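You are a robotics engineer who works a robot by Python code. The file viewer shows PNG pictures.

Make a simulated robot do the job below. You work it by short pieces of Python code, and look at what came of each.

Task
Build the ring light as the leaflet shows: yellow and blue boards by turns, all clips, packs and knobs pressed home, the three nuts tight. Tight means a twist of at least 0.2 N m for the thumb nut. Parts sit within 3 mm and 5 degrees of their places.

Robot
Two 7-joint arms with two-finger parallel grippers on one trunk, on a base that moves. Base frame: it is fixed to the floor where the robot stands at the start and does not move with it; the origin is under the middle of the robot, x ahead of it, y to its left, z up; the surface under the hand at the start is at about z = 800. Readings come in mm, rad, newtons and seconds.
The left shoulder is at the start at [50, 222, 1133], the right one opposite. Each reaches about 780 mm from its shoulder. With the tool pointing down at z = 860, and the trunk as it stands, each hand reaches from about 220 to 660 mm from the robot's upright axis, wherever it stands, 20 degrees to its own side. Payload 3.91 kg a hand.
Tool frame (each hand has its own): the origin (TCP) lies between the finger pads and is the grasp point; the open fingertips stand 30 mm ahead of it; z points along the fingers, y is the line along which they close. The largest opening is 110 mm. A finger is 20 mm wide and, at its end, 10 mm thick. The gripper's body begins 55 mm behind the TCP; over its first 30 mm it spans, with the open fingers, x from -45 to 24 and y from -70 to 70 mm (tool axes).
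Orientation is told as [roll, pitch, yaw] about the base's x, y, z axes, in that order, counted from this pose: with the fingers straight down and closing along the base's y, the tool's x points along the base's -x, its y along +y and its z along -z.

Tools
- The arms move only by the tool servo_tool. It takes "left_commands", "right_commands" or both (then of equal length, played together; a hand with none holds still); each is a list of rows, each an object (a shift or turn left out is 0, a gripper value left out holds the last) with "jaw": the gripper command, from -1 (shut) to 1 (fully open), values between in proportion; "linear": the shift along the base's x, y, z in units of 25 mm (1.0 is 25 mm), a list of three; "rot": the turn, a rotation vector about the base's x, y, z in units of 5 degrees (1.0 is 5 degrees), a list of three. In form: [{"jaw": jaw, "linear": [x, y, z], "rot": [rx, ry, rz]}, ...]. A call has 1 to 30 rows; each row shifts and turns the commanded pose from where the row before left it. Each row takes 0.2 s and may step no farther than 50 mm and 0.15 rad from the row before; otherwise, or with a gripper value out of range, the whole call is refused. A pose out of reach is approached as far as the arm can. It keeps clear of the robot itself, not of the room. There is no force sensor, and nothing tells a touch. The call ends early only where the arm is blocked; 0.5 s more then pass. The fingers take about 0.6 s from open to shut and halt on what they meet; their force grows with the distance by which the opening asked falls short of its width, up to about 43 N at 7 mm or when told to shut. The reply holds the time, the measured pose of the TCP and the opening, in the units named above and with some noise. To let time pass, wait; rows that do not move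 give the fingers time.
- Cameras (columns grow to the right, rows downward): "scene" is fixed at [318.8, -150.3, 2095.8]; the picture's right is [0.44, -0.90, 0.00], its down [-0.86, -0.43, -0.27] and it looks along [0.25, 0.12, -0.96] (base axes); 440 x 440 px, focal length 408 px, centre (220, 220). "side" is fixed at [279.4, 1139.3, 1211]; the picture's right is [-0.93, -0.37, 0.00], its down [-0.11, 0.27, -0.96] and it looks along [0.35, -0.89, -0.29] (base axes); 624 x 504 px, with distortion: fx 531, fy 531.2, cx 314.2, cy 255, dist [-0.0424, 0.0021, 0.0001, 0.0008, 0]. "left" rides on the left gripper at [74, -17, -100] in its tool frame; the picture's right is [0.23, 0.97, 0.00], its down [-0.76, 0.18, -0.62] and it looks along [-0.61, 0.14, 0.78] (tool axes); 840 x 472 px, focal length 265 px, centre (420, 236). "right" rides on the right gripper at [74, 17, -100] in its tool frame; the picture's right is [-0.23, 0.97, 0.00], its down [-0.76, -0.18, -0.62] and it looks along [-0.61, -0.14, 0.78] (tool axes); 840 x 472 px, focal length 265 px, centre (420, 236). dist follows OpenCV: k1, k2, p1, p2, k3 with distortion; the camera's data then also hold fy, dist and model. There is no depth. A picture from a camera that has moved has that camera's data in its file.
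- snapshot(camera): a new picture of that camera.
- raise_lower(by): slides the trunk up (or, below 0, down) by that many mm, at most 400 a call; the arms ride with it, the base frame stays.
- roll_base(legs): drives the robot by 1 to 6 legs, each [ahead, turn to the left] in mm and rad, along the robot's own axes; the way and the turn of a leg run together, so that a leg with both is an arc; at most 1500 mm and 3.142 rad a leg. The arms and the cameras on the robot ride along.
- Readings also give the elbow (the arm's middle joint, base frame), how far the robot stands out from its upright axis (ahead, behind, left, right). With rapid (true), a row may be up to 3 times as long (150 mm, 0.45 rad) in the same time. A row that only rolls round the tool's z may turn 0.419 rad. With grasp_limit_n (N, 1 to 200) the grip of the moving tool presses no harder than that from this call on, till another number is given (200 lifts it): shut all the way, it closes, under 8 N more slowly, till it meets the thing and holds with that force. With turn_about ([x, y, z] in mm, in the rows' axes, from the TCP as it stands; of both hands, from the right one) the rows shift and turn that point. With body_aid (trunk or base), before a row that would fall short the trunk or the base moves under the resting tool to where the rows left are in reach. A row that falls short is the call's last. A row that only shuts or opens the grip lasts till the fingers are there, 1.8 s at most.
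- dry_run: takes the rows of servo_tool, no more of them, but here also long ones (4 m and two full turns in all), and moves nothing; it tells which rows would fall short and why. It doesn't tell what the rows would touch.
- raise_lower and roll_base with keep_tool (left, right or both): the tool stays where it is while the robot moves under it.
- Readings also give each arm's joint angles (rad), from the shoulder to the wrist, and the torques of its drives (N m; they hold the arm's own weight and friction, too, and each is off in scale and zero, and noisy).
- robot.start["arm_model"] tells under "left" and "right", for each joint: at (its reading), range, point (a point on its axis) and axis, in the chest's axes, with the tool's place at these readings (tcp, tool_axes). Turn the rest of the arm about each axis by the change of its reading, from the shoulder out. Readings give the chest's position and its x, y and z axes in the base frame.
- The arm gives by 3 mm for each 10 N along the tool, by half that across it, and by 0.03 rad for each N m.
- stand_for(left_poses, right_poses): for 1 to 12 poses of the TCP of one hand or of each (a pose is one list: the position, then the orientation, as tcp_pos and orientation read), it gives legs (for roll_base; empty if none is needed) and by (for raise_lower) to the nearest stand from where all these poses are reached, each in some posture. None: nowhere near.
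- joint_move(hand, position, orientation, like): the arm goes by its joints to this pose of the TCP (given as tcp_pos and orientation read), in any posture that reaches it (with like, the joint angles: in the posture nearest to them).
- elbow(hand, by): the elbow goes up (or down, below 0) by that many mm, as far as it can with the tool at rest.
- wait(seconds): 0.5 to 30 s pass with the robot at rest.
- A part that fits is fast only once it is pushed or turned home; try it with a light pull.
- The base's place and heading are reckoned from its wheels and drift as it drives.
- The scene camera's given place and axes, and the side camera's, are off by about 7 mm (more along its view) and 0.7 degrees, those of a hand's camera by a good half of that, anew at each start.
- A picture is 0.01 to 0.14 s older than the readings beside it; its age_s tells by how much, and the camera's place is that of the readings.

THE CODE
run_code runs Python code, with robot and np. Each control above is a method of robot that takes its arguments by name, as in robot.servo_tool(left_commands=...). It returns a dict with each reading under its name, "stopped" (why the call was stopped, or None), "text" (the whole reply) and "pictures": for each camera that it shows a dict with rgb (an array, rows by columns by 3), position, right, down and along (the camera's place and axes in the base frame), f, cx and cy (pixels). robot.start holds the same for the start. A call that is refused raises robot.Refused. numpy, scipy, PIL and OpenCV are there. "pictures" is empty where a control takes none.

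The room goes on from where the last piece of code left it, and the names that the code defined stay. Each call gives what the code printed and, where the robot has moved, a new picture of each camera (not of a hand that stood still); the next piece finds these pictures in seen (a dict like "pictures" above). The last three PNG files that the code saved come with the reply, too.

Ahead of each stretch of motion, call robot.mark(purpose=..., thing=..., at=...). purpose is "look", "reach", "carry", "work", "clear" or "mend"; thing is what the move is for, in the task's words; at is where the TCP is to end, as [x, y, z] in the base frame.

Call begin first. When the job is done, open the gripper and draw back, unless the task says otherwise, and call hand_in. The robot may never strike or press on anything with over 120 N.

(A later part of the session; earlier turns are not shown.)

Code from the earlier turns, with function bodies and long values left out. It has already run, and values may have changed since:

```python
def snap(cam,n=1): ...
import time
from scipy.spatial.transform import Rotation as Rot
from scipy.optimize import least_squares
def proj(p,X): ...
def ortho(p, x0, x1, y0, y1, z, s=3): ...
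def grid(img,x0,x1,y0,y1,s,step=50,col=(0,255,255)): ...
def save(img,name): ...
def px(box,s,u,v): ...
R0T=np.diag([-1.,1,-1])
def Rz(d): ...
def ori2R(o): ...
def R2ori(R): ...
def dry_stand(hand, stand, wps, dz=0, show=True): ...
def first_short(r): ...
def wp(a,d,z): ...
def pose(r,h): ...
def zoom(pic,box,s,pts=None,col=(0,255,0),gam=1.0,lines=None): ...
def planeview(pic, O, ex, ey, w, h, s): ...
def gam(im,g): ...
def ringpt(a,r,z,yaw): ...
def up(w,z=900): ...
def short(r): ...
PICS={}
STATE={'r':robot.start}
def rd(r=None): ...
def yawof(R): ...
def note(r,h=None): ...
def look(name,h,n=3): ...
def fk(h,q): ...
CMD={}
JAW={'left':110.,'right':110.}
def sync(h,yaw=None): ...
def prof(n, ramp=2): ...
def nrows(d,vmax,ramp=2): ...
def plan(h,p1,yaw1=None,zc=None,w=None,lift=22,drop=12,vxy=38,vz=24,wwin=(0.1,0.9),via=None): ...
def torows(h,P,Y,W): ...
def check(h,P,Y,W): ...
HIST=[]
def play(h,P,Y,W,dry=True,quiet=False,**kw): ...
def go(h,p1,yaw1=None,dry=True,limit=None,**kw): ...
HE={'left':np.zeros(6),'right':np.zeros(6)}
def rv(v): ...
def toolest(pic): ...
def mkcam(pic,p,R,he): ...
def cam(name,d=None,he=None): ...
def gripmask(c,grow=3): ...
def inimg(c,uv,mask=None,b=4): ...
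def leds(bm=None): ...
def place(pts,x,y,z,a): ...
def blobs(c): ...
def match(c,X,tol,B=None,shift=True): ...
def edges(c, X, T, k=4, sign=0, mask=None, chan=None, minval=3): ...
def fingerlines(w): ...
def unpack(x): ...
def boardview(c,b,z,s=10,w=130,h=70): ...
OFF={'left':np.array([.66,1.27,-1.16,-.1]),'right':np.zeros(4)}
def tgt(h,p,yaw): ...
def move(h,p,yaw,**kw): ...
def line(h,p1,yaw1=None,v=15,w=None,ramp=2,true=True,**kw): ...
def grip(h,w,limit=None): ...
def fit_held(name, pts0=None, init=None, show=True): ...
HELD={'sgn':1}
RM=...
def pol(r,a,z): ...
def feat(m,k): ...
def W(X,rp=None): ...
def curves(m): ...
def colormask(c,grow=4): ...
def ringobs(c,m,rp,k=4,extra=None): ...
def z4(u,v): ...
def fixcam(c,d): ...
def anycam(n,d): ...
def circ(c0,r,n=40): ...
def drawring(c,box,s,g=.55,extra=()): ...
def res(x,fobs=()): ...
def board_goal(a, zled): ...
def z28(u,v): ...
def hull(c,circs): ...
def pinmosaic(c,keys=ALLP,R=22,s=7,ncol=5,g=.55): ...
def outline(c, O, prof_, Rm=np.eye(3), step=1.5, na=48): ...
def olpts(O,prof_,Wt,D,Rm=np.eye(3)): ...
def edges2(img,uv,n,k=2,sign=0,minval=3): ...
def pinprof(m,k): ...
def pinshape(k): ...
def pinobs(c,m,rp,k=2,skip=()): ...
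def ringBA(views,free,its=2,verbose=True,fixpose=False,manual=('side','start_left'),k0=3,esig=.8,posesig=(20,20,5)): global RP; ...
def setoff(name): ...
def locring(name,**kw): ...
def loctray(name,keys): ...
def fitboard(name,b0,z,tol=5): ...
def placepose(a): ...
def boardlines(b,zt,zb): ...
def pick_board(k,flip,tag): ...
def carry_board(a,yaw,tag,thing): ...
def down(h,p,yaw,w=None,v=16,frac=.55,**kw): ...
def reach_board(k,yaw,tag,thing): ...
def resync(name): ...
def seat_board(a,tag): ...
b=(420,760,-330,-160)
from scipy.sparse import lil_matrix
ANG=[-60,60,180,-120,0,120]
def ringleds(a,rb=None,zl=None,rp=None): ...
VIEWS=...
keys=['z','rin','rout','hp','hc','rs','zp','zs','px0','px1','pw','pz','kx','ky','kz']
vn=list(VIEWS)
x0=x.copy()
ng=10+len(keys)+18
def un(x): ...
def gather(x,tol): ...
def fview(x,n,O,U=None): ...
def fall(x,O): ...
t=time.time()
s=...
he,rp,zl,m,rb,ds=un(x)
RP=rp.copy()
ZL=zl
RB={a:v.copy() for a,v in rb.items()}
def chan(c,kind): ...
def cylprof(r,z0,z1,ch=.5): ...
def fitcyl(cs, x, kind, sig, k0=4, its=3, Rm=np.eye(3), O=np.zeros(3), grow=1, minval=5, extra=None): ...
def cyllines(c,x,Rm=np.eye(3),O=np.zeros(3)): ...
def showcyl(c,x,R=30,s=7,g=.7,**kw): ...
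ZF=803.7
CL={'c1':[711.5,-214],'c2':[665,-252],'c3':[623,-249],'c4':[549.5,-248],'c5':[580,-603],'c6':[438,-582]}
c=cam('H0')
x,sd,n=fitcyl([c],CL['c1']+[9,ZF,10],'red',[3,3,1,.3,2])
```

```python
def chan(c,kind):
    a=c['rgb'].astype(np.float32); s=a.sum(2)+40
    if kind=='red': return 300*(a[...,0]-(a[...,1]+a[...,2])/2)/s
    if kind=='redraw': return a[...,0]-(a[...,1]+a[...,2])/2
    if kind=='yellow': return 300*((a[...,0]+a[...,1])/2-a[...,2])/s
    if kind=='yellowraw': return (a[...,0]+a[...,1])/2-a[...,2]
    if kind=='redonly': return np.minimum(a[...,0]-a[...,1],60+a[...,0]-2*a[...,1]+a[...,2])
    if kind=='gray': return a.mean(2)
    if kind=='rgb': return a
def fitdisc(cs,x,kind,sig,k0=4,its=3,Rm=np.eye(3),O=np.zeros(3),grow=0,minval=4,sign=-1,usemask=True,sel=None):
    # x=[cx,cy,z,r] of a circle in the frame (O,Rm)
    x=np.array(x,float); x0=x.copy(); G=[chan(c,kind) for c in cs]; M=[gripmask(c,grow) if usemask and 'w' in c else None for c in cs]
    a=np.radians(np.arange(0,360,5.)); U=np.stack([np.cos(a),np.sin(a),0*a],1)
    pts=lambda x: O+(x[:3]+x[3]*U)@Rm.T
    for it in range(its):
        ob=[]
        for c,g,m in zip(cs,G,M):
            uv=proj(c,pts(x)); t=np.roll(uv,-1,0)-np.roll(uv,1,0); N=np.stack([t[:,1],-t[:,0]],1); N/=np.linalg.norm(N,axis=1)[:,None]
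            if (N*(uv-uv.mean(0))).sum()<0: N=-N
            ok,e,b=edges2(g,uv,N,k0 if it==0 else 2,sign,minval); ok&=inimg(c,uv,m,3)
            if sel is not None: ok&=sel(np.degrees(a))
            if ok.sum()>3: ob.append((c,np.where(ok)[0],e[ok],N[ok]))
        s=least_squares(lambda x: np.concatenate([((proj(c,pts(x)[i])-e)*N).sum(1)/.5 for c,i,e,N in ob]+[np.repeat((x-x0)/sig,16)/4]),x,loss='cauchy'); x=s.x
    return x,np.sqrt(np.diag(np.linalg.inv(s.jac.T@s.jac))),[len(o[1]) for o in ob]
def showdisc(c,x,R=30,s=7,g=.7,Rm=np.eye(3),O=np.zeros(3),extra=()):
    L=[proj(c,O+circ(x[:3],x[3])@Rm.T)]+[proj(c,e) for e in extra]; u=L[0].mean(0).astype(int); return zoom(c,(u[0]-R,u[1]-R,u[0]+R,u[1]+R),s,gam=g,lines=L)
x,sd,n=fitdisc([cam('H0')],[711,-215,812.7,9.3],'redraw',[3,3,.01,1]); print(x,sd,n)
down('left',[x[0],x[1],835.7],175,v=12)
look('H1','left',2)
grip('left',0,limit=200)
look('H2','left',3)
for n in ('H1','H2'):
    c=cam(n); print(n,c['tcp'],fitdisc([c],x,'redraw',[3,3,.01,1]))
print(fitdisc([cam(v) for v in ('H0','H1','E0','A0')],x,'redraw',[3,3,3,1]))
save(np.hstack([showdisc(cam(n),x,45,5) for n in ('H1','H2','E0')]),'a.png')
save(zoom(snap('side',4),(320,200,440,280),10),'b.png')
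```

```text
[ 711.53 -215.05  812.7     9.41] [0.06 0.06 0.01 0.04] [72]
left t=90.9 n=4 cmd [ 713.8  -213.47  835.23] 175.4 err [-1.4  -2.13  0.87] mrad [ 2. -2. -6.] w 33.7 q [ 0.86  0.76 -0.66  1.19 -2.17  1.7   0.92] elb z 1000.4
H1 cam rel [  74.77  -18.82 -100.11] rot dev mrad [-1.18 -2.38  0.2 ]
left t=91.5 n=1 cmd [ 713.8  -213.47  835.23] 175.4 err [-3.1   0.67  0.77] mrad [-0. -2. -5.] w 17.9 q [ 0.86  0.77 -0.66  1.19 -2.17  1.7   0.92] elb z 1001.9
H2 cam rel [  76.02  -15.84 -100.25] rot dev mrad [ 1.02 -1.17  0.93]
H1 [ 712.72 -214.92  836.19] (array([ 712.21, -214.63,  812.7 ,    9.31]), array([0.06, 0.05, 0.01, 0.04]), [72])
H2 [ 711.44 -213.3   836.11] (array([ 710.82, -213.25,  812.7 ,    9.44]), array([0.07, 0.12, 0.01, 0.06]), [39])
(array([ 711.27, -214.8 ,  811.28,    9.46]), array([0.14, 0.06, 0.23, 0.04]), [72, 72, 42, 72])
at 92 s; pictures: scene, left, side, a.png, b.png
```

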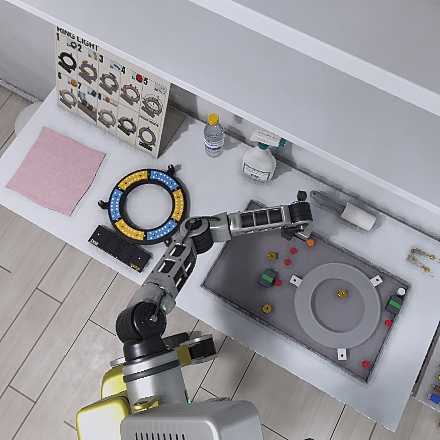

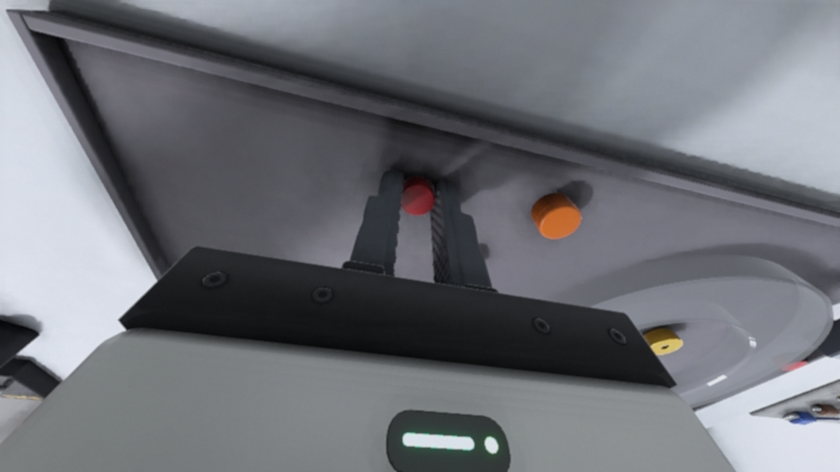

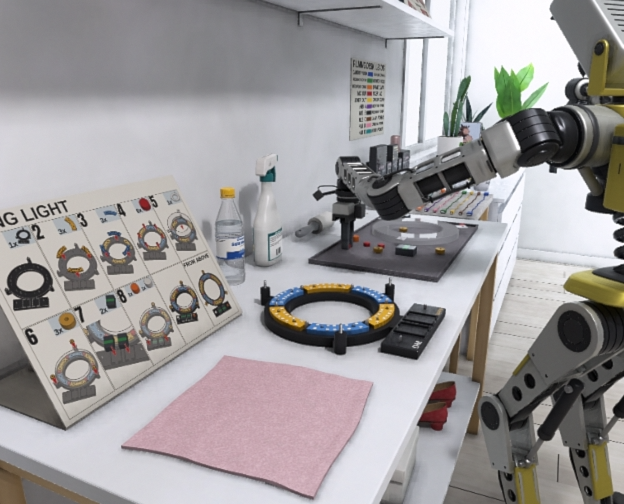

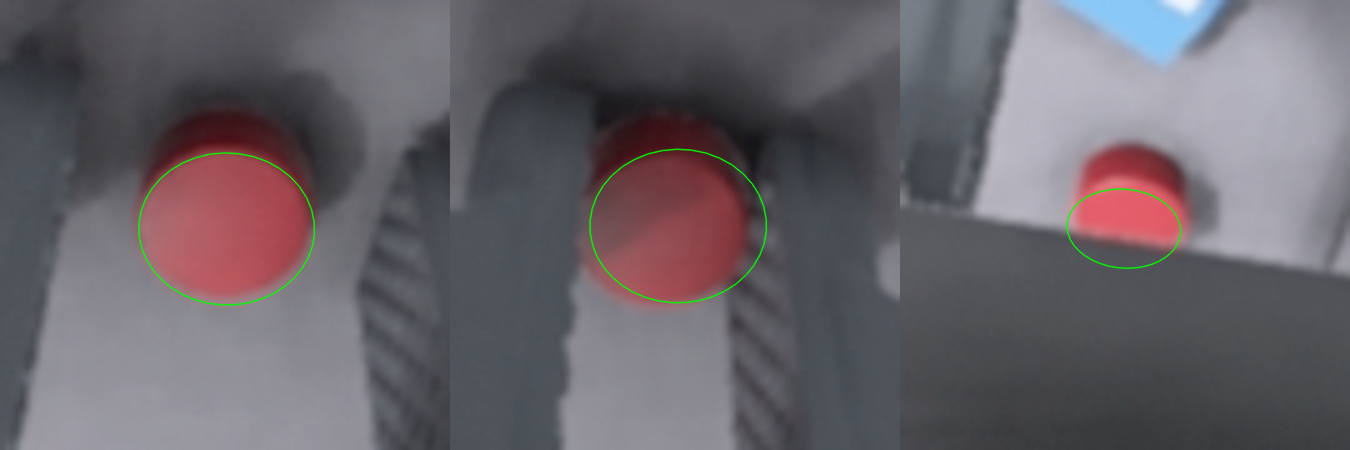

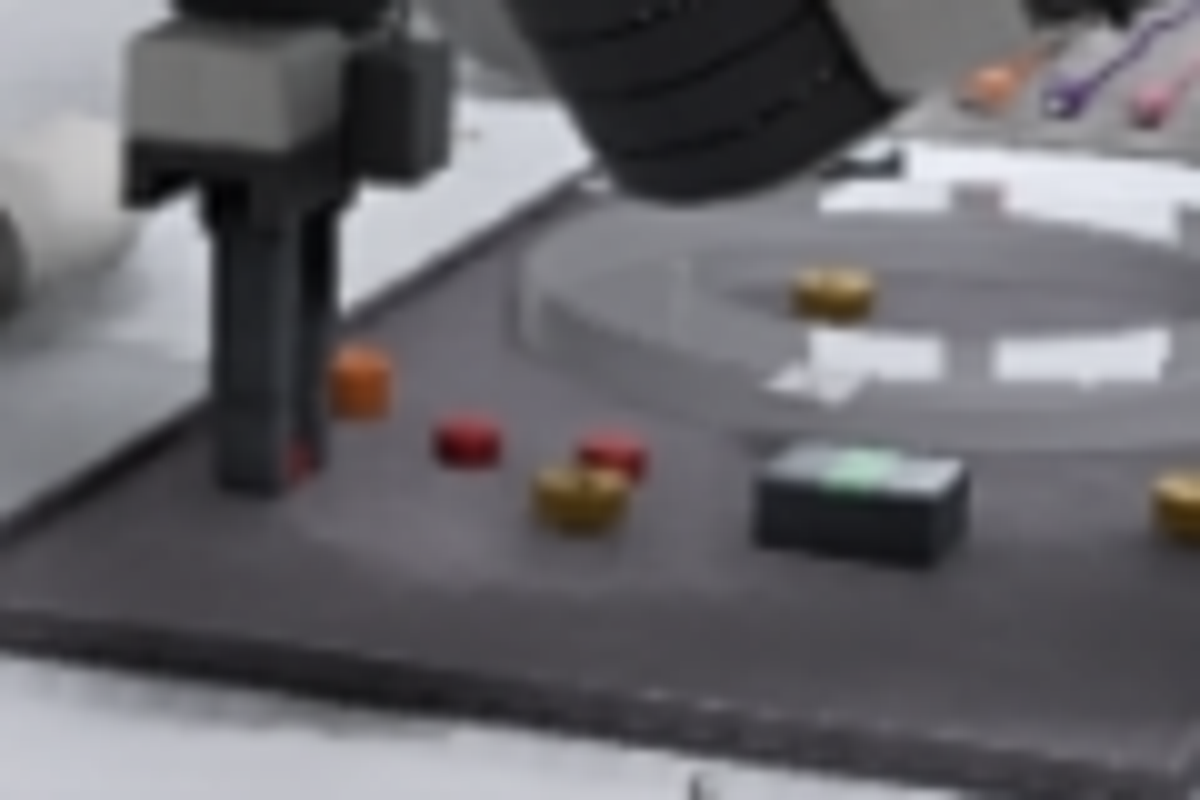

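```python
USE={'leds':True,'edges':True,'pins':True}
def locring(name,sig=(.7,.7,.7,1.5,1.5,1.5),tol=4,quiet=False):
    pic=PICS[name]; d=np.zeros(6); B=blobs(cam(name,d)); X=np.vstack([ringleds(a) for a in ANG])
    for it in range(3):
        c=cam(name,d); front=(X-c['position'])@c['along']>30; Xf=X[front]
        i,uv=match(c,Xf,tol if it==0 else 1.4,B,it==0) if USE['leds'] else ([],None)
        E=ringobs(c,RM,RP,2) if (it and USE['edges']) else ([],0,0); Q=pinobs(c,RM,RP,2) if (it and USE['pins']) else []
        def f(d):
            c=cam(name,d); r=[np.repeat(d/sig,16)/4]
            if len(i): r.append(((proj(c,Xf[i])-uv)/.3).ravel())
            if len(E[0]): r.append(((proj(c,W(curves(RM)[0][E[0]]))-E[1])*E[2]).sum(1)/1.)
            for key,Wt,D,e,N in Q:
                Oo,pr=pinprof(RM,key); r.append(((proj(c,olpts(W(Oo),pr,Wt,D))-e)*N).sum(1)/.8)
            return np.concatenate(r)
        s=least_squares(f,d,loss='soft_l1' if it==0 else 'cauchy'); d=s.x
    pic['d']=d; sd=np.sqrt(np.diag(np.linalg.inv(s.jac.T@s.jac)))
    if not quiet: print(name,'leds',len(i),'edge',len(E[0]),'pins',len(Q),'d',d,'sd',sd[:3],'tcp',cam(name)['tcp'],'vs cmd',cam(name)['tcp']-CMD[pic['hand']]['p'])
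    return cam(name)
def heldcyl(name,ztool,r,kind,x0=(0,0),sigz=.01,sigr=.3):
    c=cam(name); x,sd,n=fitdisc([c],[x0[0],x0[1],ztool,r],kind,[3,.4,sigz,sigr],Rm=c['R'],O=c['tcp'])
    print(name,'held top',x,sd,n); HELD['c']=x; return x
def cyl_goal(top,yaw): return np.array(top,float)-Rz(yaw)@R0T@HELD['c'][:3]
HC=9.; ZBT=RM['z']+8
heldcyl('H2',23.45,9.4,'redraw')
def postpos(a,z): return W(pol(106,a,z))
p=cyl_goal(postpos(30,837+HC),175); robot.mark(purpose='carry',thing='clip',at=[float(p[0]),float(p[1]),857.])
setoff('H1'); move('left',p,175,zc=893,lift=12,drop=8)
look('H3','left',3); c=locring('H3'); setoff('H3'); x=heldcyl('H3',23.45,9.4,'redraw'); print('to go',cyl_goal(postpos(30,837+HC),175)-c['tcp'])
save(drawring(c,(100,0,740,330),2.4),'a.png'); save(showdisc(c,x,45,7,Rm=c['R'],O=c['tcp']),'b.png')
```

```text
H2 held top [-0.69  0.03 23.45  9.45] [0.07 0.12 0.01 0.06] [39]
left t=95.7 n=19 cmd [700.37 285.48 868.49] 175.3 err [-0.77 -3.88 -0.09] mrad [ 1. -2. -4.] w 17.9 q [ 0.5   1.96 -1.44  1.24 -0.81  0.94 -0.2 ] elb z 1217.2
H3 cam rel [  73.26  -18.92 -101.13] rot dev mrad [-0.01 -0.41 -0.47]
H3 leds 26 edge 42 pins 1 d [-1.15  1.34  0.69 -0.62  0.84 -1.8 ] sd [0.08 0.09 0.12] tcp [698.22 283.72 869.55] vs cmd [-2.15 -1.76  1.06]
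H3 held top [-0.52 -0.16 23.45  9.38] [0.11 0.2  0.01 0.12] [30]
to go [ 0.89  0.14 -0.1 ]
at 96 s; pictures: scene, left, side, a.png, b.png
```

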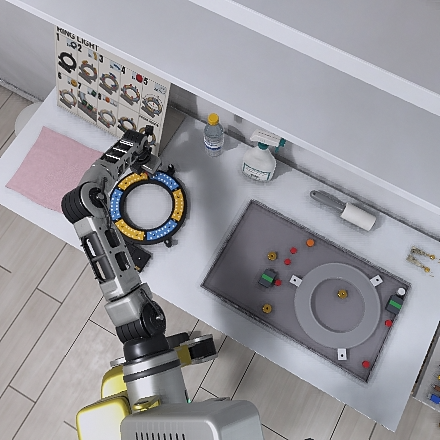

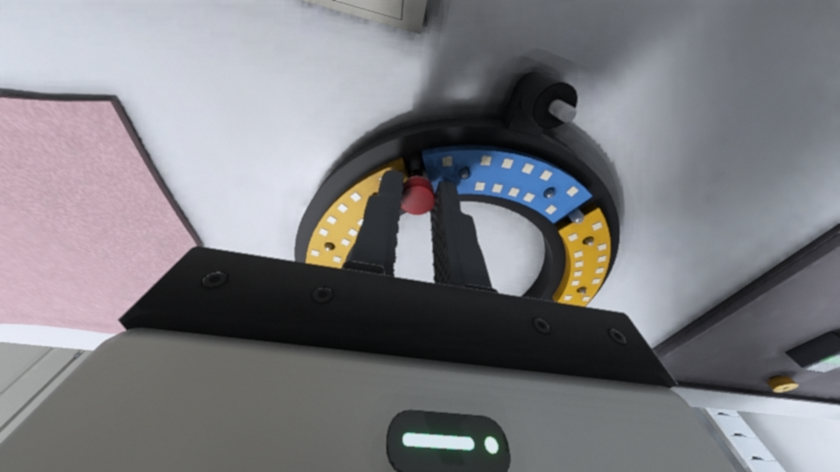

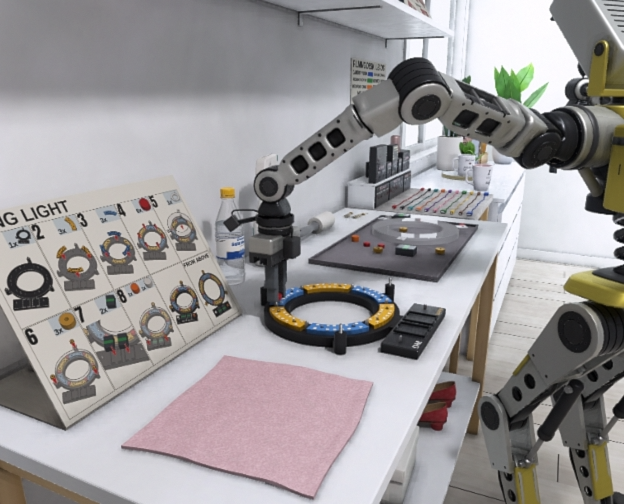

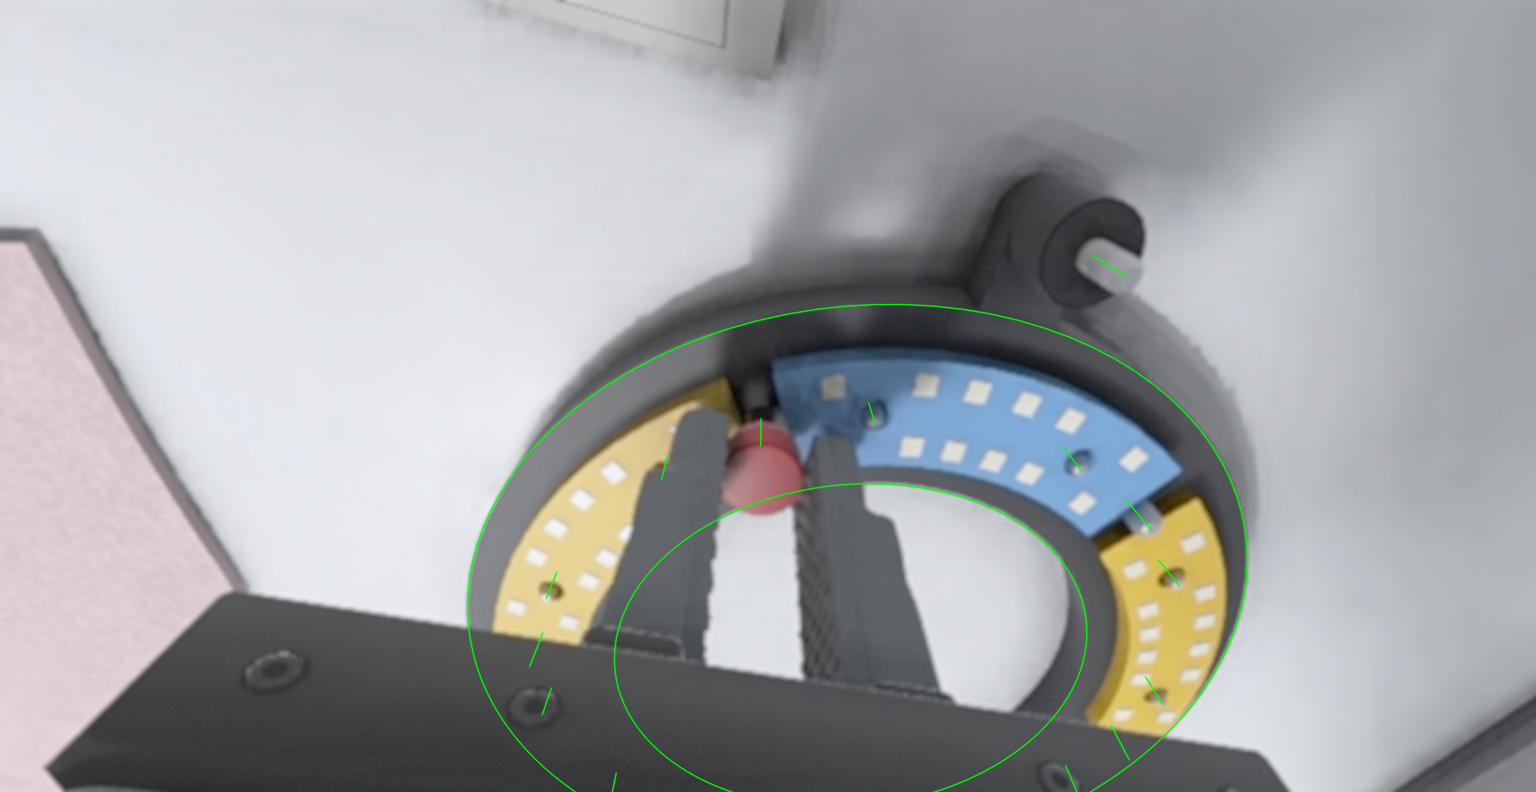

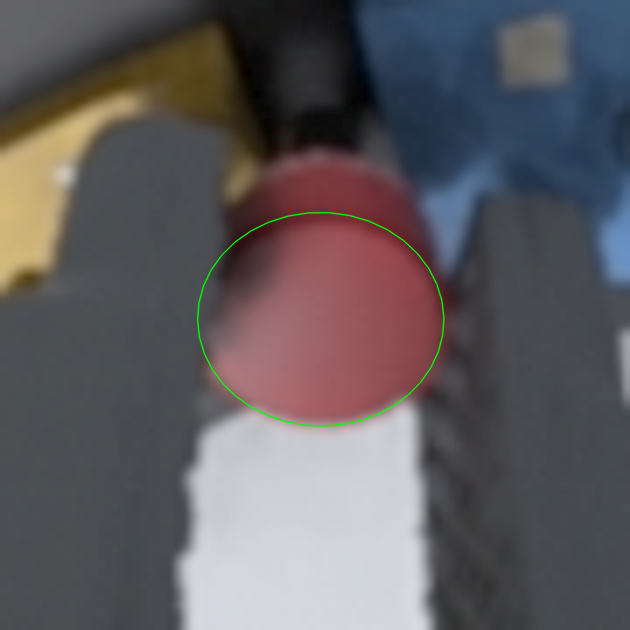

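```python
robot.mark(purpose='work',thing='clip',at=[699.,284.,857.])
pg=cyl_goal(postpos(30,ZBT+HC),175); print(pg)
down('left',pg,175,v=3.5,frac=.25,dry=False)
look('H4','left',3); c=locring('H4'); x=heldcyl('H4',23.45,9.4,'redraw'); print('left to go',pg-c['tcp'],'give',c['tcp']-CMD['left']['p']-OFF['left'][:3],STATE['r']['left_joint torques'])
save(showdisc(c,x,60,7,Rm=c['R'],O=c['tcp']),'b.png')
```

```text
[699.1  283.86 856.79]
left t=97.2 n=6 cmd [701.25 285.62 855.73] 175.3 err [-2.05 -1.92 -0.53] mrad [ 0.  0. -4.] w 17.9 q [ 0.5   1.93 -1.46  1.21 -0.8   0.92 -0.2 ] elb z 1211.9
H4 cam rel [  74.33  -16.82 -102.  ] rot dev mrad [-0.03 -0.45 -0.05]
H4 leds 24 edge 39 pins 1 d [ 0.1   0.43  1.22  0.68  0.43 -0.5 ] sd [0.08 0.08 0.12] tcp [699.42 284.04 857.22] vs cmd [-1.83 -1.58  1.5 ]
H4 held top [-0.97  0.1  23.45  9.53] [0.08 0.21 0.01 0.1 ] [29]
left to go [-0.32 -0.18 -0.43] give [0.32 0.18 0.43] [1.95, 12.69, 3.18, -4.74, 0.0, -0.37, 0.11]
at 97 s; pictures: scene, left, side, b.png
```

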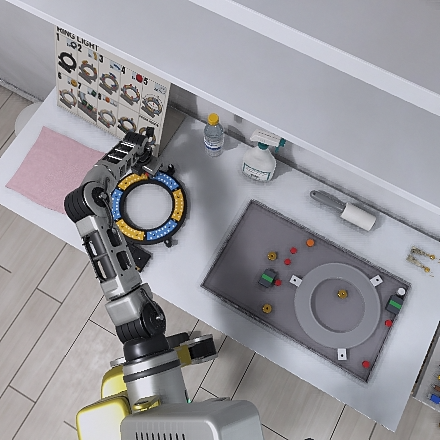

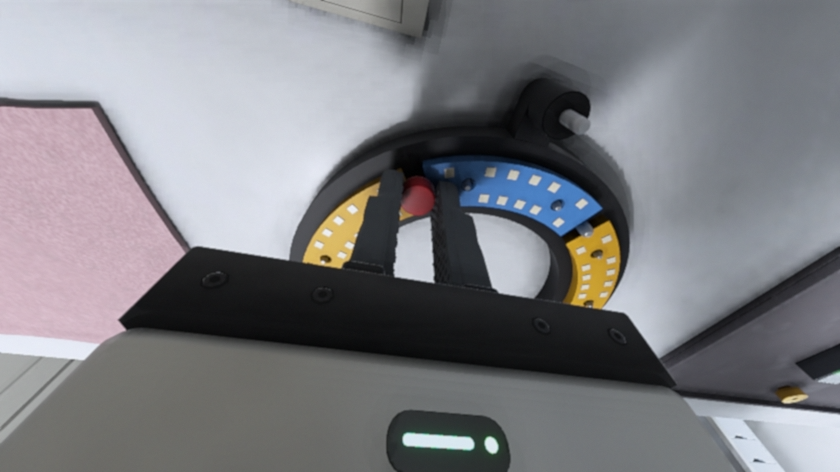

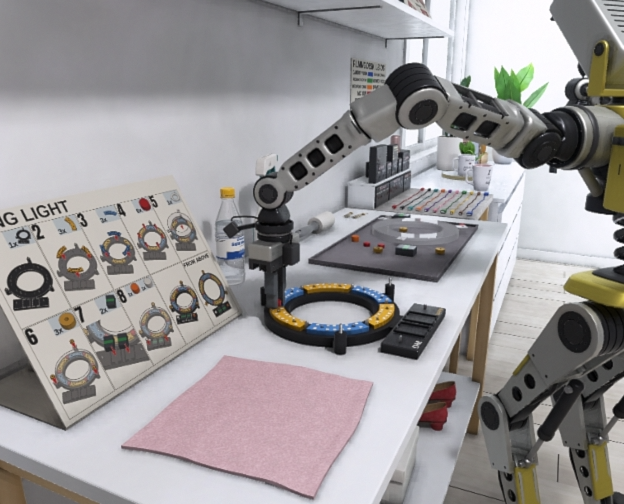

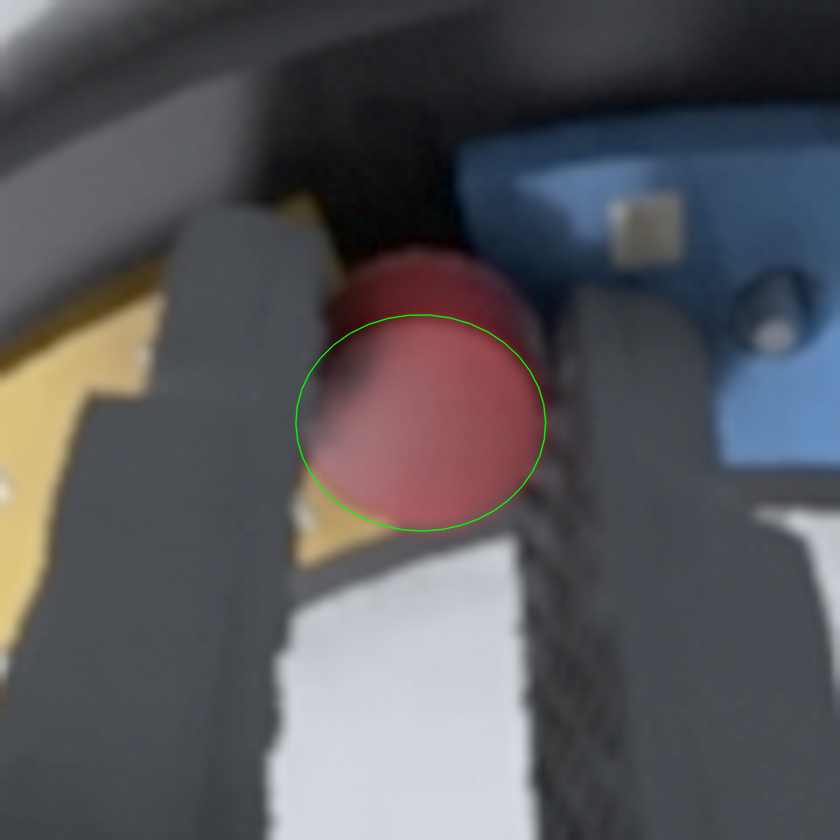

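```python
def jac(h,q):
    p0,R0_=fk(h,q); J=np.zeros((6,7))
    for i in range(7):
        qq=np.array(q,float); qq[i]+=1e-5; p,R=fk(h,qq); J[:3,i]=(p-p0)/1e-5/1000; J[3:,i]=Rot.from_matrix(R@R0_.T).as_rotvec()/1e-5
    return J
def force(h,i0,i1):
    a,b=HIST[i0],HIST[i1]; J=jac(h,b['q']); dt=np.array(b['tq'])-a['tq']; w=1/np.array([.6,.6,.3,.3,.1,.1,.06])
    A=J.T*w[:,None]; reg=np.diag([1/8,1/8,1/100,1/.15,1/.15,1/1.]); F=np.linalg.solve(A.T@A+reg@reg,A.T@(dt*w))
    Rb=Rz(np.degrees(b['base'][2])); return np.r_[Rb@F[:3],Rb@F[3:]]
for hh in HIST[-3:]: print(hh['q'],hh['tq'])
print(force('left',-2,-1))
```

```text
[0.86, 0.768, -0.661, 1.194, -2.166, 1.695, 0.918] [13.3, 3.61, 4.39, 2.07, -0.02, -0.16, 0.1]
[0.504, 1.962, -1.44, 1.236, -0.81, 0.939, -0.195] [1.23, 12.41, 3.73, -3.6, -0.04, -0.16, 0.18]
[0.504, 1.929, -1.457, 1.21, -0.801, 0.923, -0.204] [1.95, 12.69, 3.18, -4.74, 0.0, -0.37, 0.11]
[ 1.04  1.83 -0.12 -0.2  -0.01 -0.02]
at 97 s; pictures: none, as the robot has not moved
```

```python
def dz(h,d,v=2.5,ramp=1,hold=0,**kw):
    p0=CMD[h]['p']; n=nrows(d,v,ramp); s=np.r_[prof(n,ramp),np.ones(hold)]; P=p0+np.outer(s,[0,0,d])
    return play(h,P,np.full(len(s),CMD[h]['yaw']),np.full(len(s),JAW[h]),dry=False,**kw)
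dz('left',-6.5)
look('H5','left',3); c=locring('H5'); x=heldcyl('H5',23.45,9.4,'redraw'); print('left to go',pg-c['tcp'],'give',c['tcp']-CMD['left']['p']-OFF['left'][:3],'F',force('left',-3,-1))
save(showdisc(c,x,60,7,Rm=c['R'],O=c['tcp']),'b.png')
```

```text
left t=98.0 n=4 cmd [701.25 285.62 849.23] 175.3 err [-2.55 -2.32  6.87] mrad [-0. -2. -2.] w 17.9 q [ 0.51  1.92 -1.46  1.21 -0.8   0.92 -0.21] elb z 1205.8
H5 cam rel [ 74.68 -17.68 -99.85] rot dev mrad [-0.52 -0.46  1.58]
H5 leds 23 edge 40 pins 2 d [-0.15  0.59  0.    0.09  0.83 -0.28] sd [0.07 0.09 0.12] tcp [698.83 284.15 856.05] vs cmd [-2.42 -1.46  6.83]
H5 held top [-0.93  0.28 23.45  9.49] [0.08 0.17 0.01 0.08] [28]
left to go [ 0.27 -0.3   0.74] give [-0.27  0.3   5.76] F [  3.74   3.04 -10.05  -0.09  -0.06  -0.01]
at 98 s; pictures: scene, side, b.png
```

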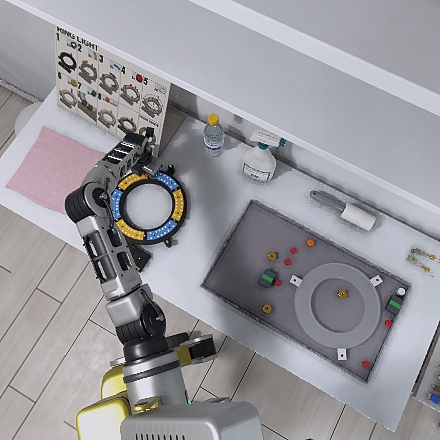

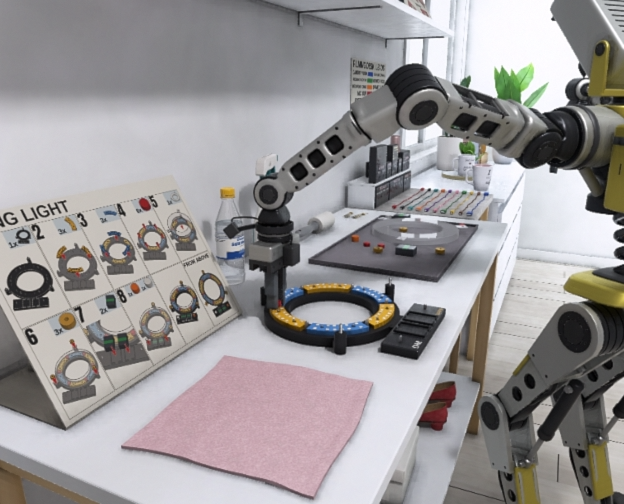

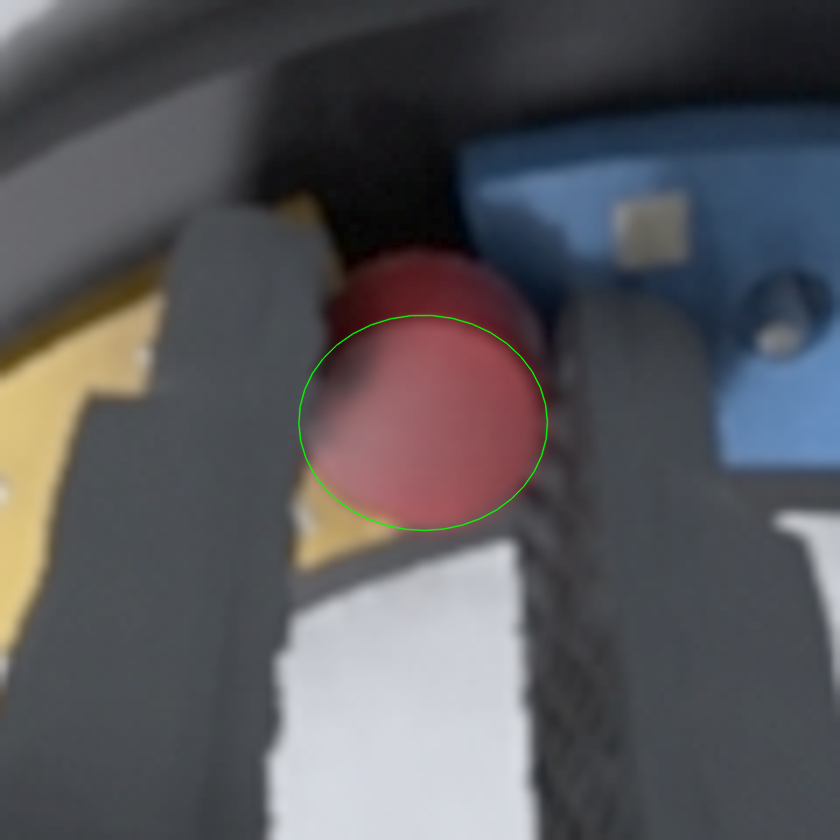

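```python
dz('left',5.8,v=3.5)
dz('left',13,v=3,grasp_limit_n=2,hold=0)
look('H6','left',3); c=locring('H6')
x0=np.r_[postpos(30,832.8),9.4]
x,sd,n=fitdisc([c],x0,'redraw',[1,1,.01,.5]); print(x,x0,n)
save(showdisc(c,x0,60,7),'b.png')
```

```text
left t=98.6 n=2 cmd [701.25 285.62 855.03] 175.3 err [-2.45 -2.32  1.07] mrad [ 0.  0. -4.] w 17.9 q [ 0.5   1.93 -1.46  1.21 -0.8   0.92 -0.2 ] elb z 1210.8
left t=100.7 n=6 cmd [701.25 285.62 868.03] 175.3 err [-3.15 -3.52  0.67] mrad [ 3. -3. -5.] w 0.0 q [ 0.5   1.96 -1.43  1.23 -0.81  0.94 -0.2 ] elb z 1216.9
H6 cam rel [  75.79  -18.8  -101.02] rot dev mrad [-0.87 -1.58  1.23]
H6 leds 32 edge 48 pins 1 d [ 0.16  0.44 -0.34  0.19  1.34 -0.36] sd [0.08 0.08 0.11] tcp [699.  283.2 868.8] vs cmd [-2.25 -2.42  0.77]
[702.08 284.74 832.8    9.66] [698.6  284.07 832.8    9.4 ] [22]
at 101 s; pictures: scene, left, side, b.png
```

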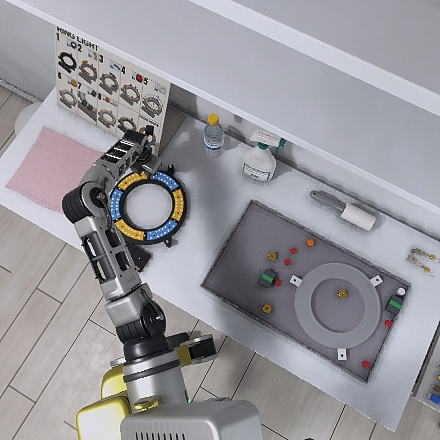

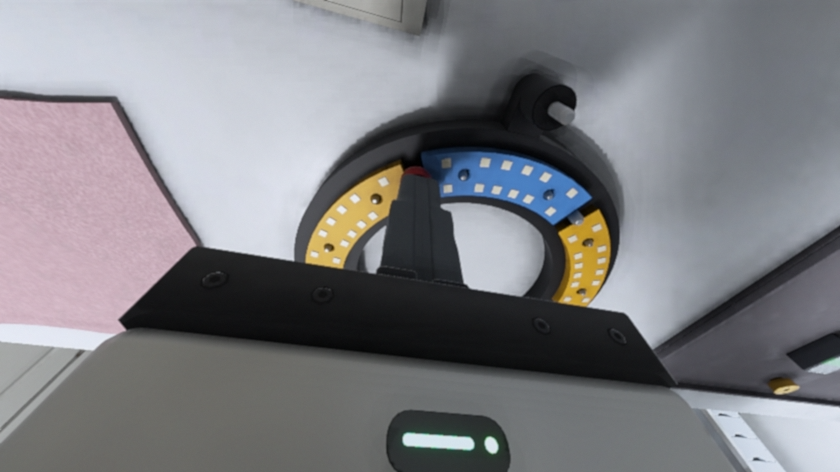

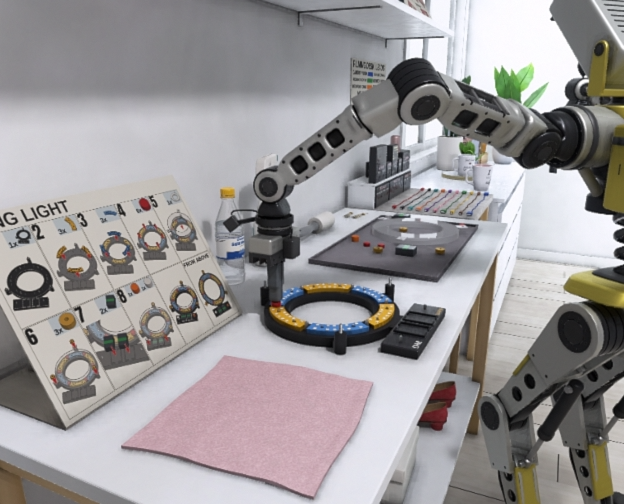

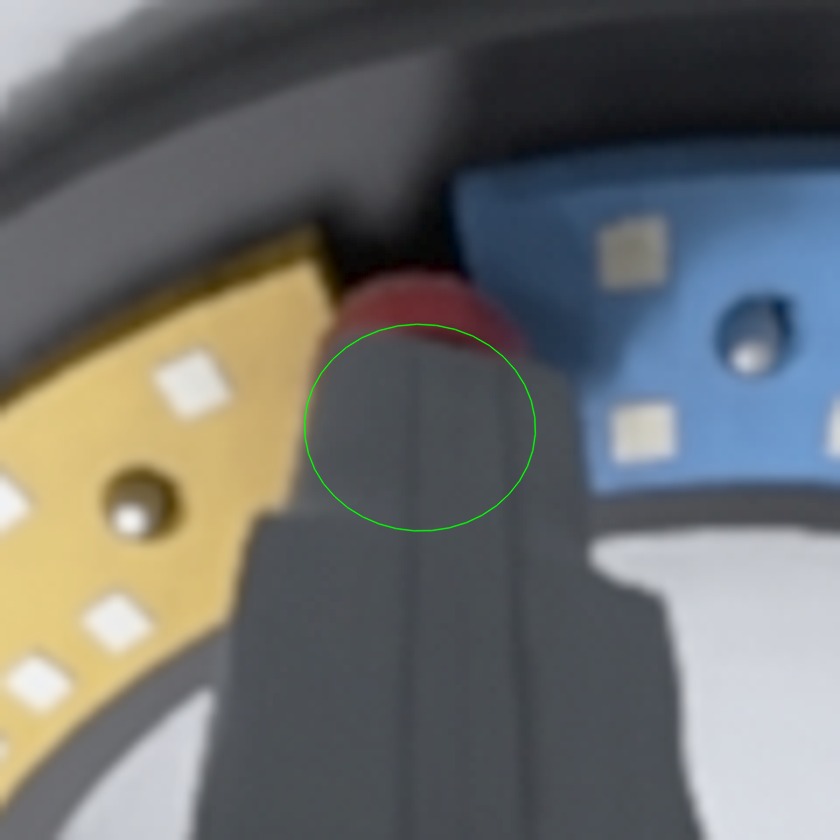

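```python
CLIPS={}
def reach_cyl(h,xy,yaw,ztop,r,kind,tag,thing,zh=862,zc=893,w=34,lift=14,zg=836.,k0=6,via=None):
    robot.mark(purpose='reach',thing=thing,at=[float(xy[0]),float(xy[1]),zg])
    move(h,[xy[0],xy[1],zh],yaw,zc=zc,lift=lift,drop=0,w=w if abs(JAW[h]-w)>=3 else None,wwin=(.2,.2001),limit=200,via=via)
    look(tag,h,2); setoff(tag); c=cam(tag)
    x=np.array([xy[0],xy[1],ztop,r])
    x,sd,n=fitdisc([c],x,kind,[5,5,.01,.2],k0=k0,its=3); print(tag,'found',x,n,'shift',x[:2]-xy[:2])
    return x,n[0]
def pick_cyl(h,x,yaw,zg,r,kind,tag,limit=200):
    down(h,[x[0],x[1],zg],yaw,v=12); grip(h,0,limit=limit); look(tag,h,2)
    z=np.mean([HIST[-1]['p'][2],HIST[-2]['p'][2],cam(tag)['tcp'][2],zg]); HELD['zt']=z-x[2]; HELD['r']=r; HELD['kind']=kind
    return heldcyl(tag,HELD['zt'],r,kind)
def carry_clip(a,yaw,tag,h='left'):
    p=cyl_goal(postpos(a,837+HC),yaw); robot.mark(purpose='carry',thing='clip',at=[float(p[0]),float(p[1]),857.])
    move(h,p,yaw,zc=893,lift=14,drop=12)
    look(tag,h,2); c=locring(tag); setoff(tag); heldcyl(tag,HELD['zt'],9.45,'redraw'); d=cyl_goal(postpos(a,837+HC),yaw)-c['tcp']; print('to go',d)
    assert np.abs(PICS[tag]['d'][:3]).max()<3 and np.abs(d).max()<5
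def press_clip(a,yaw,tag,h='left',over=7.):
    pg=cyl_goal(postpos(a,832.6),yaw); robot.mark(purpose='work',thing='clip',at=[float(v) for v in pg])
    down(h,pg-[0,0,over],yaw,v=3.5,frac=.16,dry=False)
    look(tag,h,2); c=locring(tag); x=heldcyl(tag,HELD['zt'],9.45,'redraw'); top=c['tcp']+c['R']@x[:3]
    give=c['tcp'][2]-CMD[h]['p'][2]-OFF[h][2]; print('clip top',top,'post',postpos(a,832.6),'give',give,'F',force(h,-2,-1))
    assert abs(top[2]-832.6)<1.6 and give>4
    dz(h,give,v=3.5); dz(h,13,v=3,grasp_limit_n=2); w=STATE['r'][h+'_grip_width']; CLIPS[a]=(top,give,w)
    assert w<14,'clip came along'
x,n=reach_cyl('left',CL['c2'],175,812.7,9.4,'redraw','I0','clip'); assert n>55
pick_cyl('left',x,175,835.7,9.45,'redraw','I1'); assert 16.5<STATE['r']['left_grip_width']<19.5
carry_clip(90,175,'I2')
press_clip(90,175,'I3')
save(PICS['I0']['rgb'],'a.png'); save(PICS['I3']['rgb'],'b.png')
```

```text
left t=105.1 n=19 cmd [ 668.25 -249.67  860.94] 175.3 err [ 0.05 -1.43 -3.14] mrad [ 1. -3. -1.] w 33.9 q [ 0.93  0.75 -0.78  1.33 -2.1   1.75  1.11] elb z 1007.9
I0 cam rel [  73.45  -18.3  -101.26] rot dev mrad [ 2.23 -1.83 -0.82]
I0 found [ 666.62 -252.12  812.7     9.38] [72] shift [ 0.52 -0.69]
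left t=105.9 n=2 cmd [ 666.79 -251.27  838.32] 175.0 err [-1.69 -2.93 -1.42] mrad [ 2. -4. -5.] w 33.9 q [ 0.9   0.74 -0.79  1.32 -2.11  1.7   1.11] elb z 998.7
left t=106.5 n=1 cmd [ 666.79 -251.27  838.32] 175.0 err [-0.79 -1.93 -0.12] mrad [ 2. -4. -3.] w 17.7 q [ 0.9   0.74 -0.79  1.32 -2.11  1.7   1.1 ] elb z 1001.6
I1 cam rel [  74.05  -18.56 -100.07] rot dev mrad [ 0.26 -1.54  1.91]
I1 held top [ 0.75 -0.24 24.56  9.58] [0.12 0.17 0.01 0.11] [35]
left t=111.2 n=21 cmd [611.41 345.89 873.18] 175.0 err [-3.31 -2.79  0.62] mrad [ 2. -4. -3.] w 17.7 q [ 0.86  2.21 -1.79  1.45 -0.93  0.89 -0.28] elb z 1232.3
I2 cam rel [  73.15  -16.37 -100.48] rot dev mrad [-0.42 -2.4   0.99]
I2 leds 38 edge 42 pins 4 d [ 0.06 -0.27  0.02  0.23  1.02 -0.83] sd [0.07 0.07 0.15] tcp [607.74 342.62 874.04] vs cmd [-3.67 -3.27  0.87]
I2 held top [ 0.54 -0.19 24.56  9.46] [0.12 0.17 0.01 0.11] [27]
to go [ 3.71  2.45 -3.48]
left t=113.2 n=9 cmd [615.12 348.34 849.3 ] 175.2 err [-3.22 -2.94  7.8 ] mrad [ 2. -2. -4.] w 17.7 q [ 0.89  2.15 -1.84  1.4  -0.92  0.87 -0.3 ] elb z 1221.2
I3 cam rel [  73.22  -17.08 -100.52] rot dev mrad [-2.49 -1.76 -1.35]
I3 leds 33 edge 30 pins 4 d [-0.63 -0.    0.09  1.2   0.18 -2.54] sd [0.06 0.06 0.15] tcp [610.92 345.39 857.43] vs cmd [-4.2  -2.95  8.14]
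I3 held top [ 0.52  0.09 24.56  9.31] [0.08 0.14 0.01 0.07] [37]
clip top [611.46 345.3  832.87] post [612.01 345.21 832.6 ] give 7.272076239122271 F [  5.53   1.99 -15.96   0.03   0.02   0.06]
left t=114.2 n=4 cmd [615.12 348.34 856.57] 175.2 err [-3.12 -2.84  0.53] mrad [-1.  0. -4.] w 17.7 q [ 0.89  2.15 -1.84  1.4  -0.92  0.87 -0.3 ] elb z 1222.3
left t=116.4 n=6 cmd [615.12 348.34 869.57] 175.2 err [-4.02 -1.04 -0.57] mrad [ 3.  2. -5.] w 0.0 q [ 0.87  2.18 -1.8   1.41 -0.92  0.9  -0.3 ] elb z 1229.1
at 116 s; pictures: scene, left, side, a.png, b.png
```

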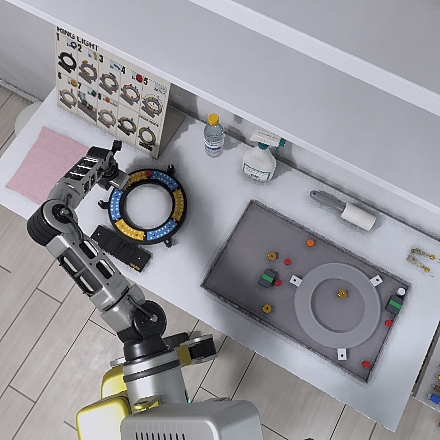

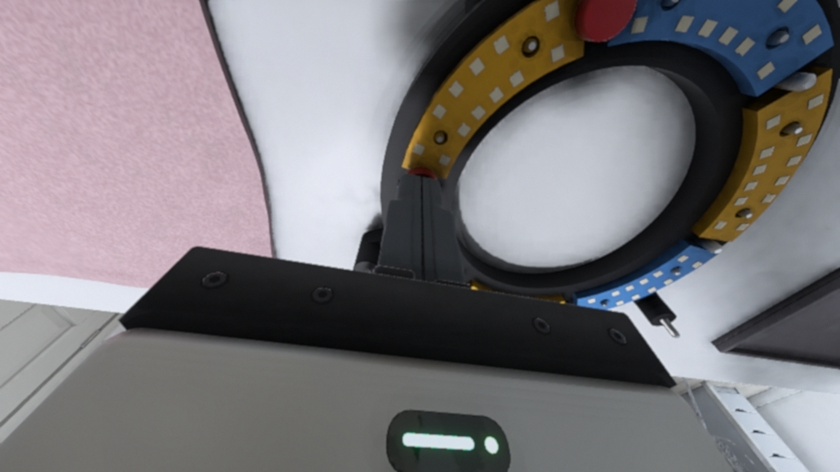

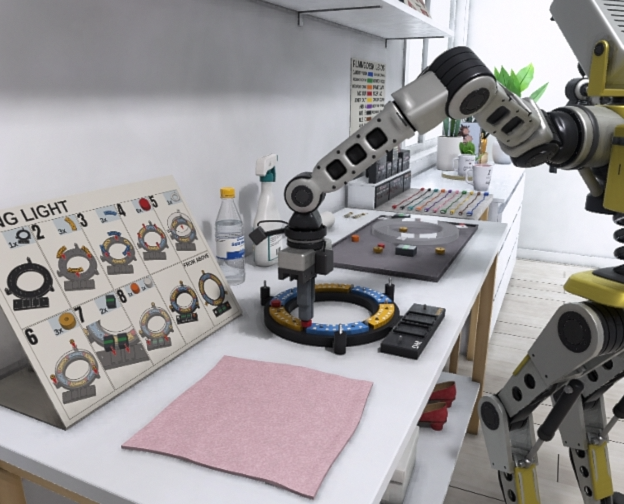

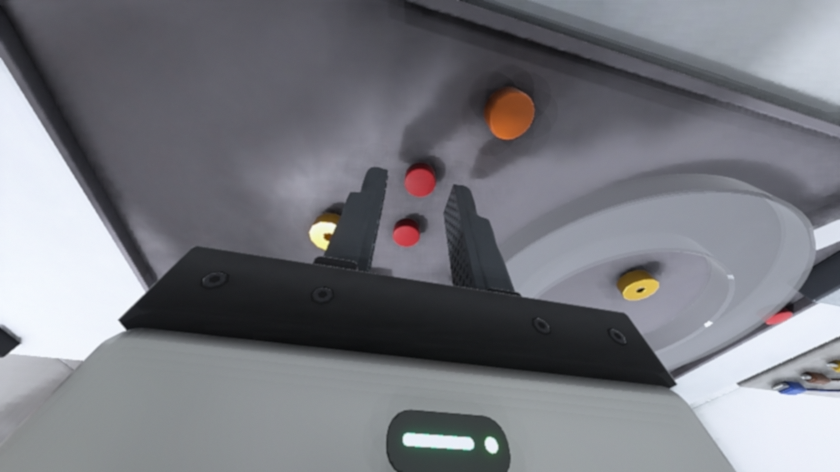

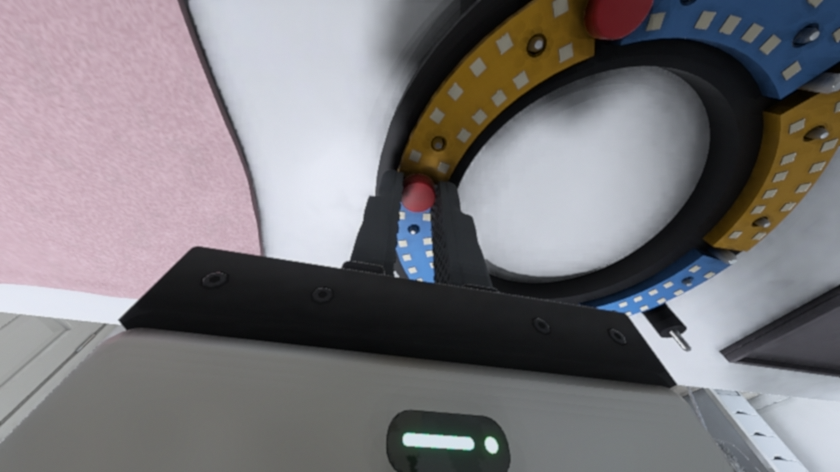

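```python
ZOFF={'ring':OFF['left'].copy(),'tray':np.array([-.8,-1.8,-1.2,-.2])}
def zone(h,name): OFF[h]=ZOFF[name].copy()
def keep(h,name): ZOFF[name]=OFF[h].copy()
def pick_cyl(h,x,yaw,zg,r,kind,tag,limit=200):
    down(h,[x[0],x[1],zg-.8],yaw,v=10); grip(h,0,limit=limit); look(tag,h,2)
    z=np.mean([HIST[-1]['p'][2],HIST[-2]['p'][2],cam(tag)['tcp'][2],zg]); HELD['zt']=z-x[2]; HELD['r']=r; HELD['kind']=kind
    return heldcyl(tag,HELD['zt'],r,kind)
def do_clip(k,ypick,a,yplace,tag):
    zone('left','tray'); x,n=reach_cyl('left',np.array(CL[k]),ypick,812.7,9.4,'redraw',tag+'0','clip'); keep('left','tray'); assert n>50
    pick_cyl('left',x,ypick,835.9,9.45,'redraw',tag+'1'); assert 16.5<STATE['r']['left_grip_width']<19.5
    zone('left','ring'); carry_clip(a,yplace,tag+'2'); keep('left','ring')
    press_clip(a,yplace,tag+'3')
do_clip('c3',175,150,175,'J')
do_clip('c4',86,-150,86,'K')
save(np.vstack([PICS['J3']['rgb'],PICS['K0']['rgb'],PICS['K3']['rgb']]),'a.png')
```

```text
left t=120.7 n=19 cmd [ 625.22 -246.52  863.2 ] 175.2 err [-3.22 -2.48 -0.7 ] mrad [ 2.  2. -2.] w 33.9 q [ 0.9   0.81 -0.83  1.55 -2.03  1.75  1.29] elb z 1010.0
J0 cam rel [ 72.85 -17.91 -99.61] rot dev mrad [ 1.47 -1.04  0.58]
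J0 found [ 624.83 -248.66  812.7     9.38] [72] shift [ 0.41 -0.34]
left t=121.8 n=4 cmd [ 628.5  -246.63  835.94] 175.1 err [-2.7  -2.97  0.76] mrad [ 1.  1. -0.] w 33.9 q [ 0.86  0.8  -0.85  1.5  -2.06  1.69  1.26] elb z 1002.5
left t=122.3 n=1 cmd [ 628.5  -246.63  835.94] 175.1 err [-2.7  -2.97  0.66] mrad [ 1.  1. -0.] w 18.1 q [ 0.86  0.8  -0.85  1.5  -2.06  1.69  1.26] elb z 1002.5
J1 cam rel [  73.26  -17.74 -100.06] rot dev mrad [0.25 0.81 0.22]
J1 held top [-0.88 -0.2  23.75  9.45] [0.08 0.14 0.01 0.07] [38]
left t=126.7 n=20 cmd [520.29 303.79 868.89] 175.2 err [-2.99 -3.49 -0.29] mrad [ 1.  1. -3.] w 18.1 q [ 0.88  2.45 -1.87  1.9  -1.16  0.74 -0.07] elb z 1264.0
J2 cam rel [ 71.97 -17.62 -99.75] rot dev mrad [-1.57 -1.    0.94]
J2 leds 30 edge 29 pins 5 d [-0.73 -0.71  0.49 -0.76  1.1   1.35] sd [0.07 0.09 0.13] tcp [515.76 299.89 869.02] vs cmd [-4.53 -3.9   0.13]
J2 held top [-1.26 -0.24 23.75  9.55] [0.08 0.15 0.01 0.07] [35]
to go [1.23 0.55 0.74]
left t=128.4 n=8 cmd [521.52 304.34 849.22] 175.1 err [-3.92 -4.14  8.08] mrad [-2.  3.  3.] w 18.1 q [ 0.91  2.42 -1.9   1.87 -1.17  0.73 -0.06] elb z 1255.6
J3 cam rel [  73.13  -19.42 -100.16] rot dev mrad [-0.31 -2.67  1.65]
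J3 leds 28 edge 23 pins 2 d [-0.94 -0.37 -0.69  0.1   0.62  1.6 ] sd [0.07 0.08 0.13] tcp [516.34 300.85 856.72] vs cmd [-5.18 -3.49  7.49]
J3 held top [-1.1   0.07 23.75  9.5 ] [0.09 0.16 0.01 0.07] [34]
clip top [515.12 300.83 832.97] post [515.77 300.79 832.6 ] give 7.362971876196866 F [  7.53   5.   -19.72  -0.09   0.06   0.02]
left t=129.4 n=4 cmd [521.52 304.34 856.58] 175.1 err [-3.82 -4.04  0.72] mrad [-3.  6.  1.] w 18.1 q [ 0.9   2.42 -1.9   1.87 -1.17  0.73 -0.06] elb z 1259.8
left t=130.9 n=6 cmd [521.52 304.34 869.58] 175.1 err [-0.82 -2.04  0.82] mrad [ 3.  1. -3.] w 18.5 q [ 0.89  2.45 -1.86  1.88 -1.16  0.76 -0.07] elb z 1264.4
Traceback (most recent call last):
  File "code46", line 14, in <module>
    do_clip('c3',175,150,175,'J')
    ~~~~~~~^^^^^^^^^^^^^^^^^^^^^^
  File "code46", line 13, in do_clip
    press_clip(a,yplace,tag+'3')
    ~~~~~~~~~~^^^^^^^^^^^^^^^^^^
  File "code45", line 26, in press_clip
    assert w<14,'clip came along'
           ^^^^
AssertionError: clip came along
at 131 s; pictures: scene, left, side
```

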